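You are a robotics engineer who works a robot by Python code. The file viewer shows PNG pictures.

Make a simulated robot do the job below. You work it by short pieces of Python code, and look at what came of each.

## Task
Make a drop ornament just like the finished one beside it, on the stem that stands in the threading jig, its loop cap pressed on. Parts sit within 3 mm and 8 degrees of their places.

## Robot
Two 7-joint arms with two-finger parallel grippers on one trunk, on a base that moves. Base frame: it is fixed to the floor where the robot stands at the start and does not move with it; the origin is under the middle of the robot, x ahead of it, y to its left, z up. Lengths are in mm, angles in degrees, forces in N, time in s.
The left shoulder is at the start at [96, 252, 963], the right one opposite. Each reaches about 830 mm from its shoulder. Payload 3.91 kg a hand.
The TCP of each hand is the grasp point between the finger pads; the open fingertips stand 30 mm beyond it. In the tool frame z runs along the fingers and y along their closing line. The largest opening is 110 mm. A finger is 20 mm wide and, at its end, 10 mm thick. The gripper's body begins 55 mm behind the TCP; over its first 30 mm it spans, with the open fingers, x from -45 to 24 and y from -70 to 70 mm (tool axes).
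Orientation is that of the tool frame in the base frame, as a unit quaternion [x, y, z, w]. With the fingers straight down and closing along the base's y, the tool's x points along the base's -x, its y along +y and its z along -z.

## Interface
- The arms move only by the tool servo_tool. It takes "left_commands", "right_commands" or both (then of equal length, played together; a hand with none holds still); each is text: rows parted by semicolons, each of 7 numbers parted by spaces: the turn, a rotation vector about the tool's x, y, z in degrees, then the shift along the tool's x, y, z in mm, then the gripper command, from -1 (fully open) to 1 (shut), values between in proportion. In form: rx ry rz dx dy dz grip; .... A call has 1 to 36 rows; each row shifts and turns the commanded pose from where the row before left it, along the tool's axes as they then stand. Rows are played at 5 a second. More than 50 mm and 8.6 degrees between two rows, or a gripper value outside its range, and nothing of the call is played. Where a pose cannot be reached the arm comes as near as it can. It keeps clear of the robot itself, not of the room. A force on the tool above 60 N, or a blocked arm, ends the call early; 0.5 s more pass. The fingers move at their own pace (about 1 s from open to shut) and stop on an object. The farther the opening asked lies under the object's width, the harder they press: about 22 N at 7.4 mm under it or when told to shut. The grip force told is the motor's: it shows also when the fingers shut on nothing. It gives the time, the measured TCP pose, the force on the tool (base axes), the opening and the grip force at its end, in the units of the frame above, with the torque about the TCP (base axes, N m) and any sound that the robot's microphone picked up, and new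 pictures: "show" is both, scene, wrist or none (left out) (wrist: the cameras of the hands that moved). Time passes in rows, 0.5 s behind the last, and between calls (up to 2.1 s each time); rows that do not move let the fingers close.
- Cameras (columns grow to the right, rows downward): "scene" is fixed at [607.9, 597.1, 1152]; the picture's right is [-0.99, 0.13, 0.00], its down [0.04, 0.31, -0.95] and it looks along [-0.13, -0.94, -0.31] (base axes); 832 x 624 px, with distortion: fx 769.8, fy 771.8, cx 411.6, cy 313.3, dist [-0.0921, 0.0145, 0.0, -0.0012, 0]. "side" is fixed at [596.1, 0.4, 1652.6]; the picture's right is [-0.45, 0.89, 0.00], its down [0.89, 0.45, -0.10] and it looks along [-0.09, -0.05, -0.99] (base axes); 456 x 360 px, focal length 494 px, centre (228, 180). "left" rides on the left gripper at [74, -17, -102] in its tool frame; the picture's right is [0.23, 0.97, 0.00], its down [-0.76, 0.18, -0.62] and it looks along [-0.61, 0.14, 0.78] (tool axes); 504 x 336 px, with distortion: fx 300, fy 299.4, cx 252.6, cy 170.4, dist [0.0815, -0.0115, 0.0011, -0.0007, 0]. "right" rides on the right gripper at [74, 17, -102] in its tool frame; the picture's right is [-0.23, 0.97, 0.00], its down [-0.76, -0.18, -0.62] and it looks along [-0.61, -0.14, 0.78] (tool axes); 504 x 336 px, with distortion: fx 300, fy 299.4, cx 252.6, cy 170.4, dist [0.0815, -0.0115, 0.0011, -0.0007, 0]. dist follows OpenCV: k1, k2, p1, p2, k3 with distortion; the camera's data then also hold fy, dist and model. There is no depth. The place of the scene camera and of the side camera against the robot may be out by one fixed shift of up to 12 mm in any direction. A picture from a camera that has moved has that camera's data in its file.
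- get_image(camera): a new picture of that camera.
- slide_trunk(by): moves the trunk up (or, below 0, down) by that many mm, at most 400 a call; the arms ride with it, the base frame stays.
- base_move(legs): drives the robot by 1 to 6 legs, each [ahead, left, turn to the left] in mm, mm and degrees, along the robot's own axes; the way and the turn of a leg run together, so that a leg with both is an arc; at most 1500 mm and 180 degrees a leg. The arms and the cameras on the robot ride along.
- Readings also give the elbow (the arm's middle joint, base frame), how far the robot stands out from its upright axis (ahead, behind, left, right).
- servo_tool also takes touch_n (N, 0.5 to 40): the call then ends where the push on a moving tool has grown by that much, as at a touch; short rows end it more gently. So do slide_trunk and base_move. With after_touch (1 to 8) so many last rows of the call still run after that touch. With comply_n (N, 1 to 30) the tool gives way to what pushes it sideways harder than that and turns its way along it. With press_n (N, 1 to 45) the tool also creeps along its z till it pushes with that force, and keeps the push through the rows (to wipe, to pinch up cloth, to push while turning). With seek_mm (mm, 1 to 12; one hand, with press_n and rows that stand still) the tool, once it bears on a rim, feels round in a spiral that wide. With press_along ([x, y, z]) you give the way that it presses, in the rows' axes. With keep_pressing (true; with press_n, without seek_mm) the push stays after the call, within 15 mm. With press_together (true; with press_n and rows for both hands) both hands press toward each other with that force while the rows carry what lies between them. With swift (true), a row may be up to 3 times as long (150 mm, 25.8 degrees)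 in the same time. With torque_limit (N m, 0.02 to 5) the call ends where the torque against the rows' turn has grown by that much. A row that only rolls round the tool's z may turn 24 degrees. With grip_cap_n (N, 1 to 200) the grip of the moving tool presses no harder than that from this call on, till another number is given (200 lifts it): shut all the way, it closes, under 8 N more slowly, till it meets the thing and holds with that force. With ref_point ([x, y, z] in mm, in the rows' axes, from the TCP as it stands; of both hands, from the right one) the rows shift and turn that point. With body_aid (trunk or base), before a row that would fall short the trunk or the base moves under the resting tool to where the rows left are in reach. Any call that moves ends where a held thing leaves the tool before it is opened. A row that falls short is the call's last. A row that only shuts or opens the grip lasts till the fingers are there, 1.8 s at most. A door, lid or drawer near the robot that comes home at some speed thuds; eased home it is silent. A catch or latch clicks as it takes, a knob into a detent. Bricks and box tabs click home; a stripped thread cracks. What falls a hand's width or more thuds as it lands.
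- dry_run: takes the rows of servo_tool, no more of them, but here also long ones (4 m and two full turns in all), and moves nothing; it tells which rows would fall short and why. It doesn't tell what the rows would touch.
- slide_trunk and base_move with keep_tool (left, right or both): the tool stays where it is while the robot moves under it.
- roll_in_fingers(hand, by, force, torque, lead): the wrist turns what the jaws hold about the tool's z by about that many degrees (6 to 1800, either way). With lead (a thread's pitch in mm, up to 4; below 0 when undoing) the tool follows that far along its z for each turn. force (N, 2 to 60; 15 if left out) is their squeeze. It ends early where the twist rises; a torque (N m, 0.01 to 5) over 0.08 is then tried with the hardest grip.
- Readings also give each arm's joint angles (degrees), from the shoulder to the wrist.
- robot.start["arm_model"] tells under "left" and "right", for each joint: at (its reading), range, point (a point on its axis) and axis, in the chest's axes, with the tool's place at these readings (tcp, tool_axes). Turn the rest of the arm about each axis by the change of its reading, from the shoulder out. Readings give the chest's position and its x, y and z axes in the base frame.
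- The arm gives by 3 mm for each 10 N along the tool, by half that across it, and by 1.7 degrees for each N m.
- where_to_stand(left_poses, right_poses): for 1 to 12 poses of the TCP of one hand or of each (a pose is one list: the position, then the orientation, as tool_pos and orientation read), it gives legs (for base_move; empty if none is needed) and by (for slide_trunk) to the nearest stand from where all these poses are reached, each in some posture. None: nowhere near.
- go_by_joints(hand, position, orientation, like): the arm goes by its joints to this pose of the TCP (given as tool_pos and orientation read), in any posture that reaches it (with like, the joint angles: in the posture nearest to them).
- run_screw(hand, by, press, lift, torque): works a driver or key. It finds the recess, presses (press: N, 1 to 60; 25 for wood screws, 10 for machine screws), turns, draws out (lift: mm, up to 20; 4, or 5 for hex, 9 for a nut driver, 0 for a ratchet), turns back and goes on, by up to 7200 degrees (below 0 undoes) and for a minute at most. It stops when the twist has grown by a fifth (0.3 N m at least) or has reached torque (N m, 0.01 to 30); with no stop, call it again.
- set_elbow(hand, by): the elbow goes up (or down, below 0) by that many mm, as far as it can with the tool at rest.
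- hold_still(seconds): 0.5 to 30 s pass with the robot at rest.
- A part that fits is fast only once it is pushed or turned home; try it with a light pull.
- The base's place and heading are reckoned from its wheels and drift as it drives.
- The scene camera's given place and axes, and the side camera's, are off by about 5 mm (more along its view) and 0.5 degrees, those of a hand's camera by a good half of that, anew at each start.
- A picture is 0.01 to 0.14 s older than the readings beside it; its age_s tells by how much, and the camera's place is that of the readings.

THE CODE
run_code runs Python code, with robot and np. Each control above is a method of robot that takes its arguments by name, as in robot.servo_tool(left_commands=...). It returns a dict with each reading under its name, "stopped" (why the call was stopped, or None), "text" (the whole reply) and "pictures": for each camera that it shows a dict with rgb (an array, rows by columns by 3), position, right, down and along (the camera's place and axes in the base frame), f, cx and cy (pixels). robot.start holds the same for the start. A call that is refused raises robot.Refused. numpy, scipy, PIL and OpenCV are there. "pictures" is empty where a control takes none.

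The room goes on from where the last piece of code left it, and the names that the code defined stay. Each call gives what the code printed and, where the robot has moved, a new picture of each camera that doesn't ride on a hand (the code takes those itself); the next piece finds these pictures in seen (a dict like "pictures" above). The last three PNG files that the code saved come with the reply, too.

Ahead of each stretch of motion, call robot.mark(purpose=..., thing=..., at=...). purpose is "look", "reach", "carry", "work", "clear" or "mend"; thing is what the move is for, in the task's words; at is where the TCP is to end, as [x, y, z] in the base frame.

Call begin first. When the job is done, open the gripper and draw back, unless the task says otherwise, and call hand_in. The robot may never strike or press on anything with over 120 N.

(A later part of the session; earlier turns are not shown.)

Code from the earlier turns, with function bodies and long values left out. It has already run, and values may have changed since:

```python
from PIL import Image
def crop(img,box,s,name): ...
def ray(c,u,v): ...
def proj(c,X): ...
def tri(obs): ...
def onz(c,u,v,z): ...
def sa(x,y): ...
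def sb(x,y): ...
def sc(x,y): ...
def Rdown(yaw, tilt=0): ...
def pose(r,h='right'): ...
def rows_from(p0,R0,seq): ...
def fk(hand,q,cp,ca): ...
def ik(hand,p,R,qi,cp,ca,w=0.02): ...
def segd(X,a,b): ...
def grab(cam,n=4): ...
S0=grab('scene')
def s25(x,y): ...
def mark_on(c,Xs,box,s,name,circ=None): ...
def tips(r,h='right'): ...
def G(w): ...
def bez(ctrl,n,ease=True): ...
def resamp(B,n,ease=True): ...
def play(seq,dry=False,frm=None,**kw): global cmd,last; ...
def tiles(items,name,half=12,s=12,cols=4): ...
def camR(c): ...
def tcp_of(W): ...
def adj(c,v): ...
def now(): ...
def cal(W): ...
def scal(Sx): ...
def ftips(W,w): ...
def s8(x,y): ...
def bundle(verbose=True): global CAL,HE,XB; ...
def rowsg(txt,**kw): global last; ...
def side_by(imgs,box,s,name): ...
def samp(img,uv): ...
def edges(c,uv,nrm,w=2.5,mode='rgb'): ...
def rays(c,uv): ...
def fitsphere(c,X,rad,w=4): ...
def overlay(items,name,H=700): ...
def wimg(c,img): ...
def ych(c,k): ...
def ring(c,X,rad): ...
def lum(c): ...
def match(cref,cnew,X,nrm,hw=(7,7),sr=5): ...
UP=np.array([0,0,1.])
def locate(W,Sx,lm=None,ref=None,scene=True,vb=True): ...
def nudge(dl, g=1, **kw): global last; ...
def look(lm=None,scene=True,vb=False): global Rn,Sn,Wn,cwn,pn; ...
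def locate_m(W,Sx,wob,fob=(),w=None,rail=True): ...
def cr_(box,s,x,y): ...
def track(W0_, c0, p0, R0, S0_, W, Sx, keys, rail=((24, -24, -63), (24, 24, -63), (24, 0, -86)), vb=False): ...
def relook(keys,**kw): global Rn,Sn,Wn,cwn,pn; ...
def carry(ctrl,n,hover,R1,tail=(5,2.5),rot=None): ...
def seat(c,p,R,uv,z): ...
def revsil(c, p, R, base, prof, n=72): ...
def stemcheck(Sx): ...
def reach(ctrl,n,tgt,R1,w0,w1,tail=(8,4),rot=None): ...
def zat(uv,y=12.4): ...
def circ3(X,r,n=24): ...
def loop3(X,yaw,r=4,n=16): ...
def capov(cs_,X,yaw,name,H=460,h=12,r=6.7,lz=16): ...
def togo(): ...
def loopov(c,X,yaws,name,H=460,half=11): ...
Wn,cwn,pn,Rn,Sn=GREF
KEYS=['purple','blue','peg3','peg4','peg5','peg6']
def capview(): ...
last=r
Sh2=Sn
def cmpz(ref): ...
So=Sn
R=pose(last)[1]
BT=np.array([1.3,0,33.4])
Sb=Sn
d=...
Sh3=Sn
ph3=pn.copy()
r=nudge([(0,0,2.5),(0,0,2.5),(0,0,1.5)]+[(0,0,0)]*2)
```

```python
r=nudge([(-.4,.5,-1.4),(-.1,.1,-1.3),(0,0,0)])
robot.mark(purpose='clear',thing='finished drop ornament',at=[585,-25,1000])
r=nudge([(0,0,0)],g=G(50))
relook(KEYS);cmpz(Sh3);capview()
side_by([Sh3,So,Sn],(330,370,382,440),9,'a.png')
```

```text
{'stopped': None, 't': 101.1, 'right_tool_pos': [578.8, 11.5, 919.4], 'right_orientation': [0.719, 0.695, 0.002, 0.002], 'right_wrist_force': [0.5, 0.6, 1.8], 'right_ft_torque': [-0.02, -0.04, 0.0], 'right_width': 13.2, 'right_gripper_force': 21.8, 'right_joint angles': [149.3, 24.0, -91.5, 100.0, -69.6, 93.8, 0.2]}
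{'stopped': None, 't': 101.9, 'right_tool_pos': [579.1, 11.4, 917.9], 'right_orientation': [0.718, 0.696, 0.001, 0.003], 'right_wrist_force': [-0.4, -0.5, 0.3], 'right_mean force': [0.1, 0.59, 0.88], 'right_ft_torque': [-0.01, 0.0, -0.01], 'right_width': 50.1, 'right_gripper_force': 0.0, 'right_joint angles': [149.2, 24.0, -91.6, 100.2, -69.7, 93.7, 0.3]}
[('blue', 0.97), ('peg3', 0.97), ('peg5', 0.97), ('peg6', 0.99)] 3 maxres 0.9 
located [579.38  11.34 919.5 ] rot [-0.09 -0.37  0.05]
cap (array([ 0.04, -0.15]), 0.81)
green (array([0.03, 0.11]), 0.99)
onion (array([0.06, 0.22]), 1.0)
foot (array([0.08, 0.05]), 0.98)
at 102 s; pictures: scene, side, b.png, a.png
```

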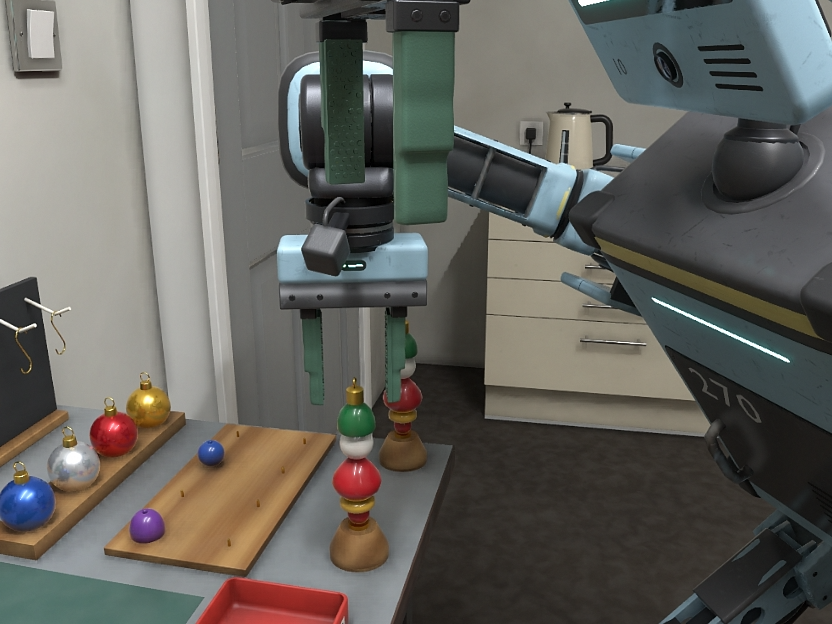

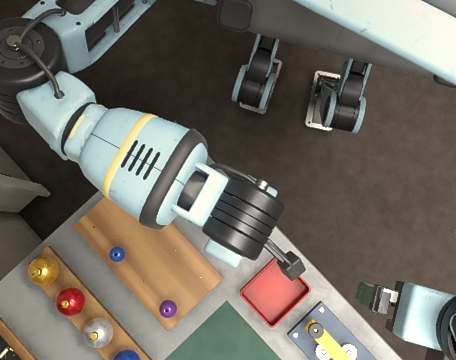

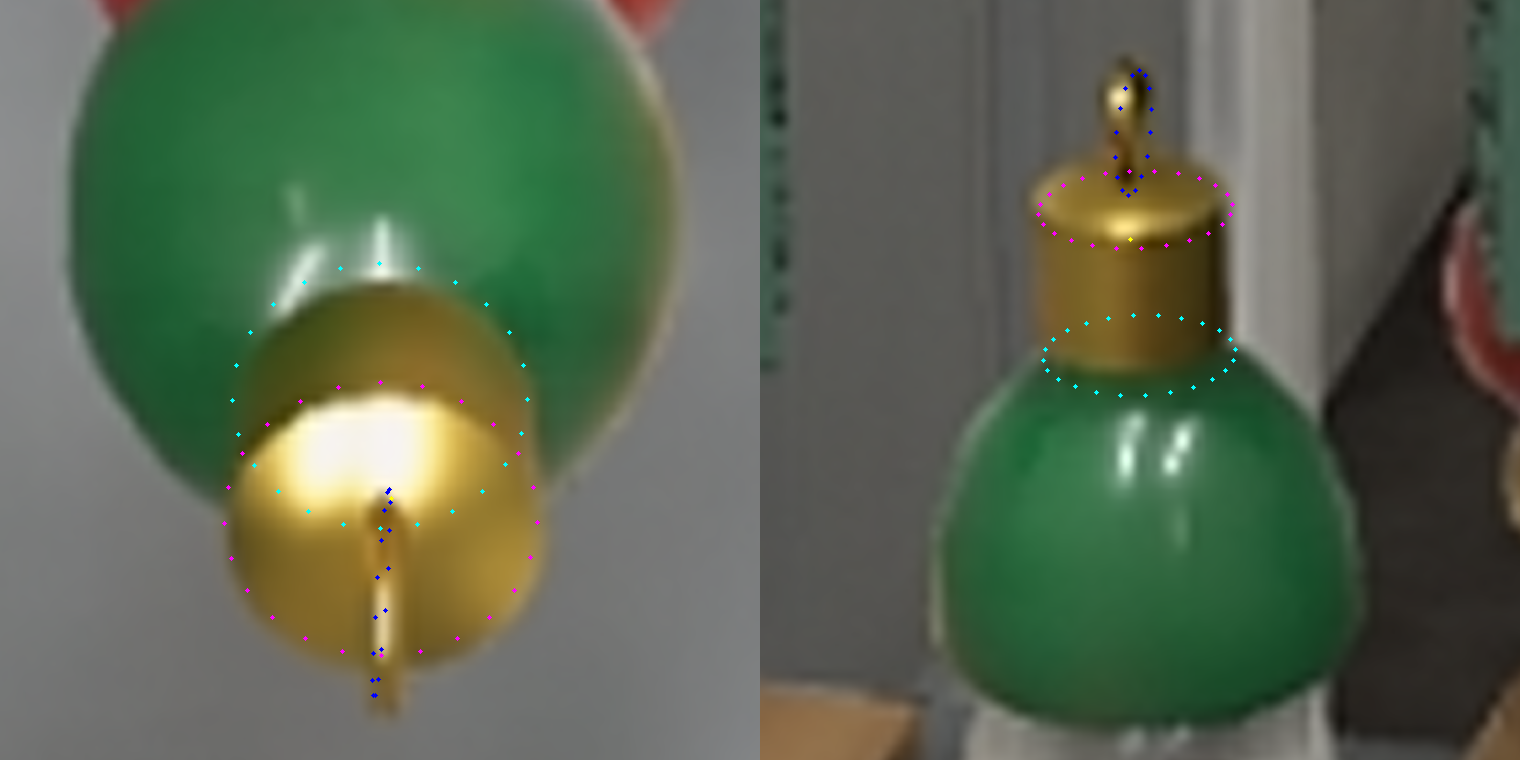

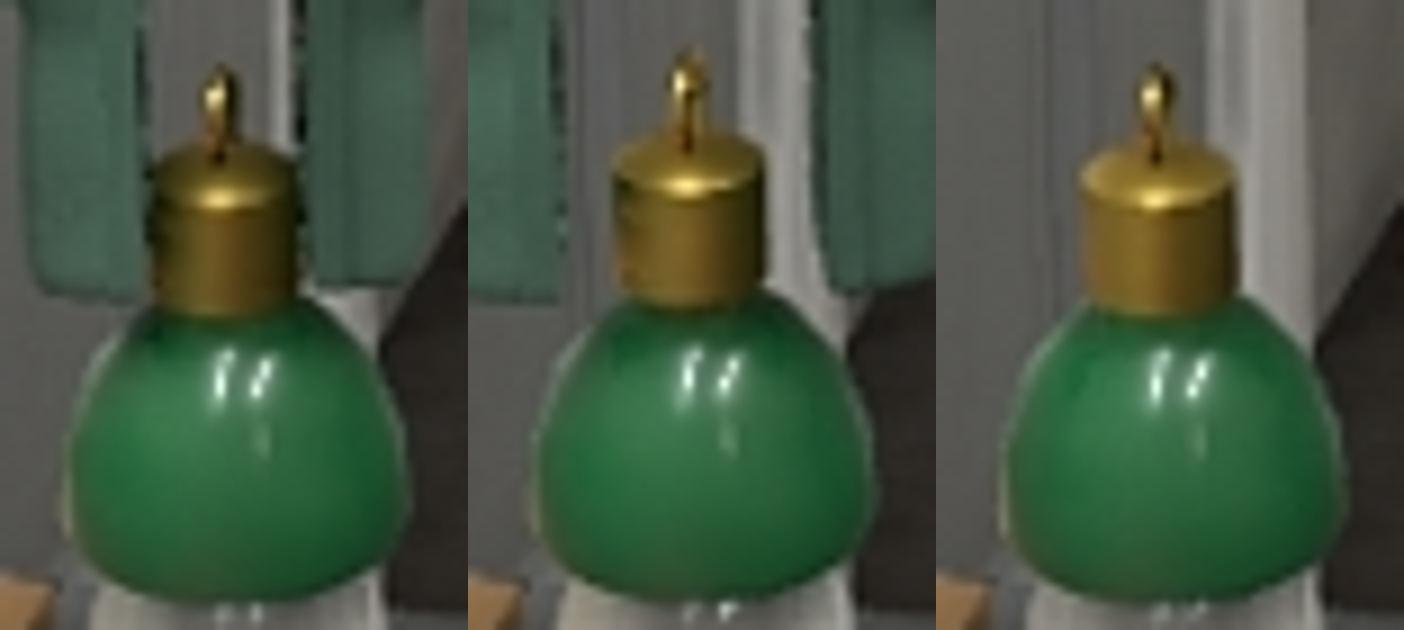

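```python
loopov(cwn,np.array([580.05,12.5,887.3]),(66,72,78),'b.png',half=14)
tgt=np.array([620,-60,1015.])
robot.mark(purpose='clear',thing='finished drop ornament',at=list(tgt))
Pp=bez([pn,pn+(0,-5,70),tgt],6)
seq=[(p,Rn,G(min(110,50+20*(i+1)))) for i,p in enumerate(Pp)]
t=robot.dry_run(right_commands=rows_from(pn,Rn,seq))['text'];print(t)
if 'every row' in t:play(seq,frm=(pn,Rn))
Sf=grab('scene',4);Sn=Sf;cmpz(Sh3)
def rect(c,xy,s=6):
    o=c['position'];v=np.array([xy[0]-o[0],xy[1]-o[1],0]);v/=np.linalg.norm(v);e=np.cross(v,UP)
    a,z=np.meshgrid(np.arange(-32,32,1/s),np.arange(918,740,-1/s))
    Q=np.array([xy[0],xy[1],0])+a.reshape(-1,1)*e+z.reshape(-1,1)*UP
    im=np.clip(samp(c['rgb'],proj(c,Q)).reshape(*a.shape,3),0,255).astype(np.uint8);im[::10*s,::4]=(0,255,255);return im
Image.fromarray(np.hstack([rect(scal(Sf),(580,12.5)),rect(scal(Sf),(521.9,-151.7)),rect(scal(S0),(521.9,-151.7))])).save('a.png')
```

```text
every row is in reach
t 103.5 stopped None pos [ 618.1  -61.4 1014.6] err [-1.9 -1.4 -0.4] rot err [0.17 0.12 0.33]
{'right_orientation': [0.717, 0.697, 0.002, 0.001], 'right_wrist_force': [-0.3, 0.4, 0.8], 'right_ft_torque': [0.0, 0.04, -0.02], 'right_width': 110.0, 'right_gripper_force': 0.0, 'right_joint angles': [155.9, 31.0, -87.6, 90.5, -65.1, 105.9, -12.7], 'right_elbow': [517.2, -335.0, 1106.7], "right joints allow a turn about the tool's z of": [190.0, -160.0], 'robot x, y, heading': [86.1, -21.6, 12.1], 'chest position': [162.9, -5.6, 975.2]}
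cap (array([ 0.13, -0.34]), 0.75)
green (array([ 0.04, -0.04]), 0.97)
onion (array([0.07, 0.12]), 0.99)
foot (array([0.11, 0.06]), 0.98)
at 104 s; pictures: scene, side, b.png, a.png
```

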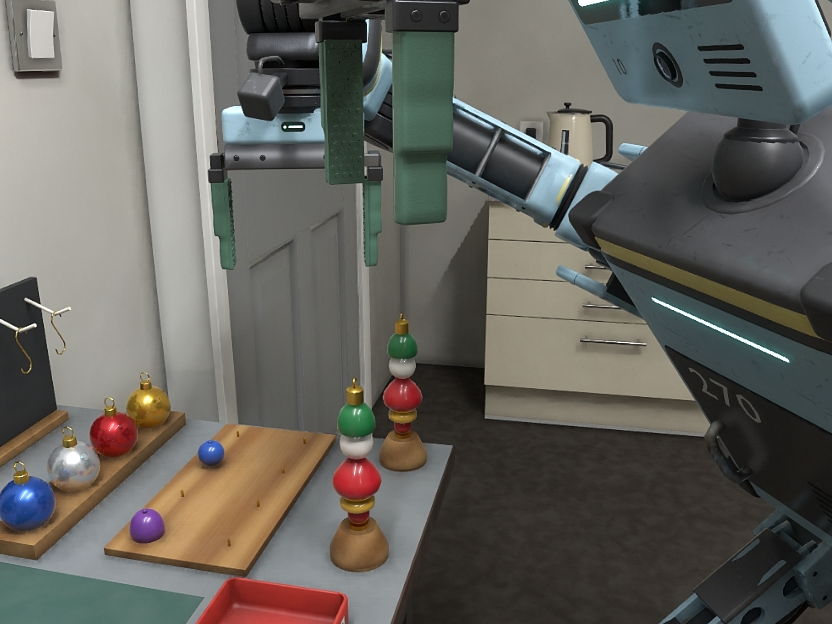

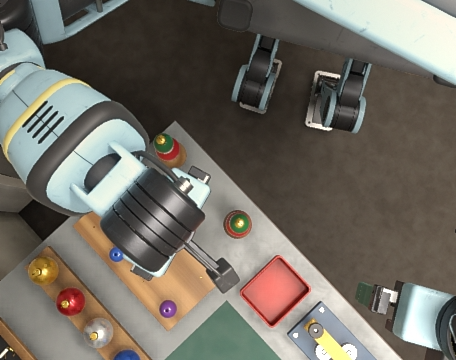

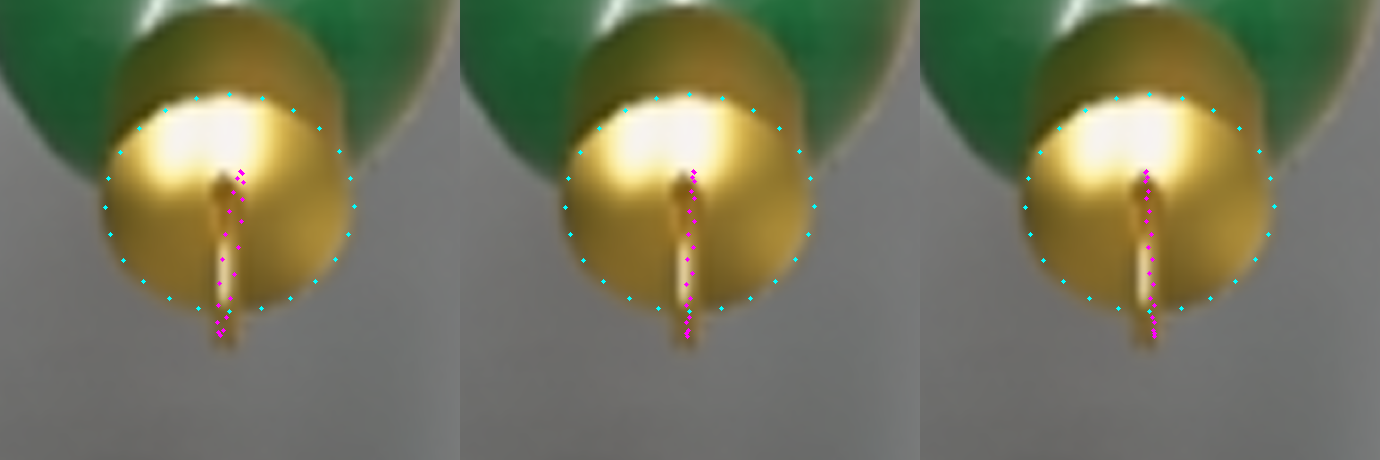

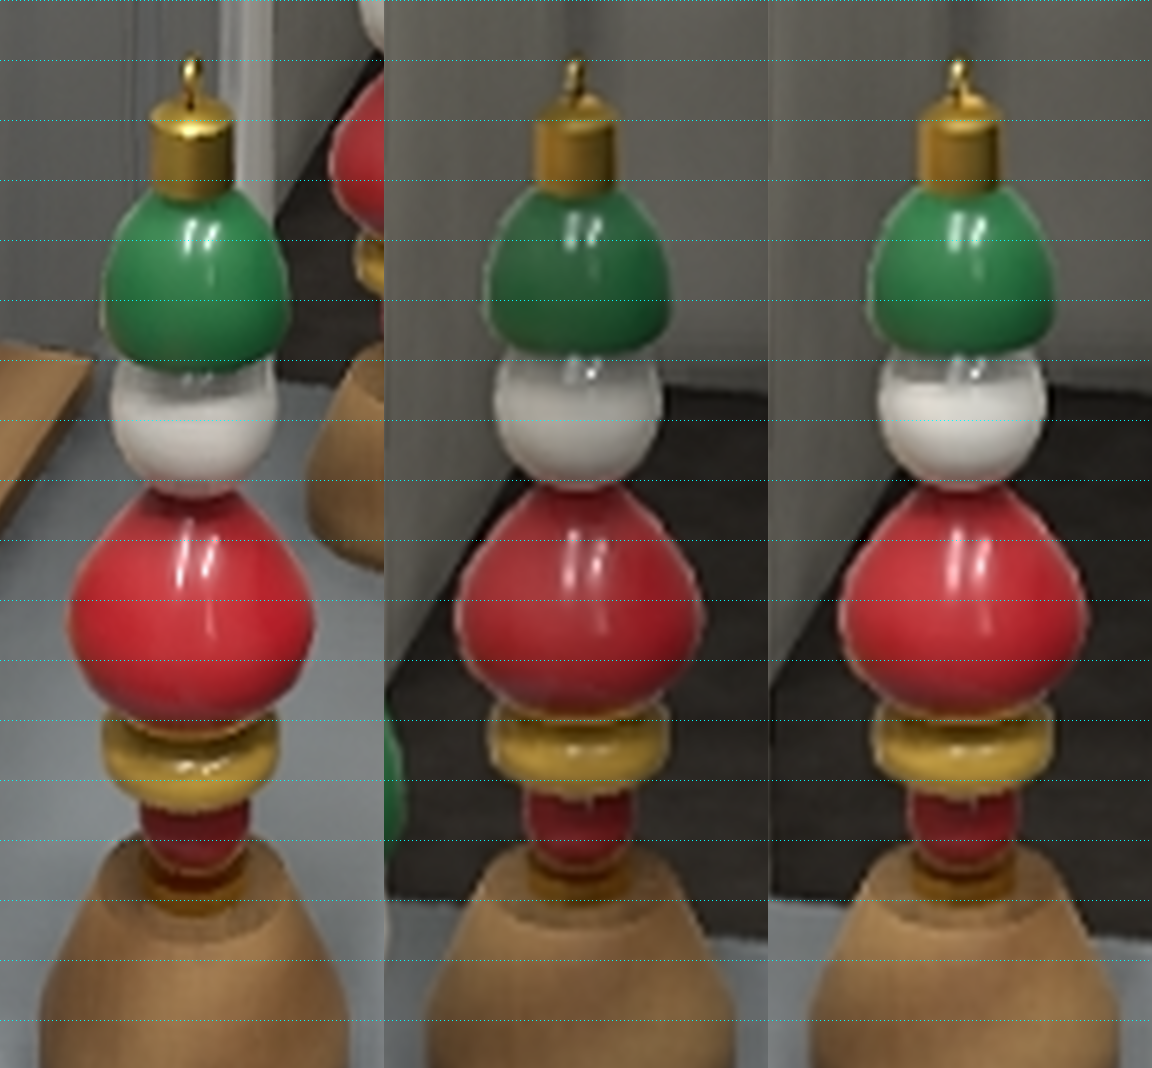

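Request:
hand_in()

```text
Handed in.
```

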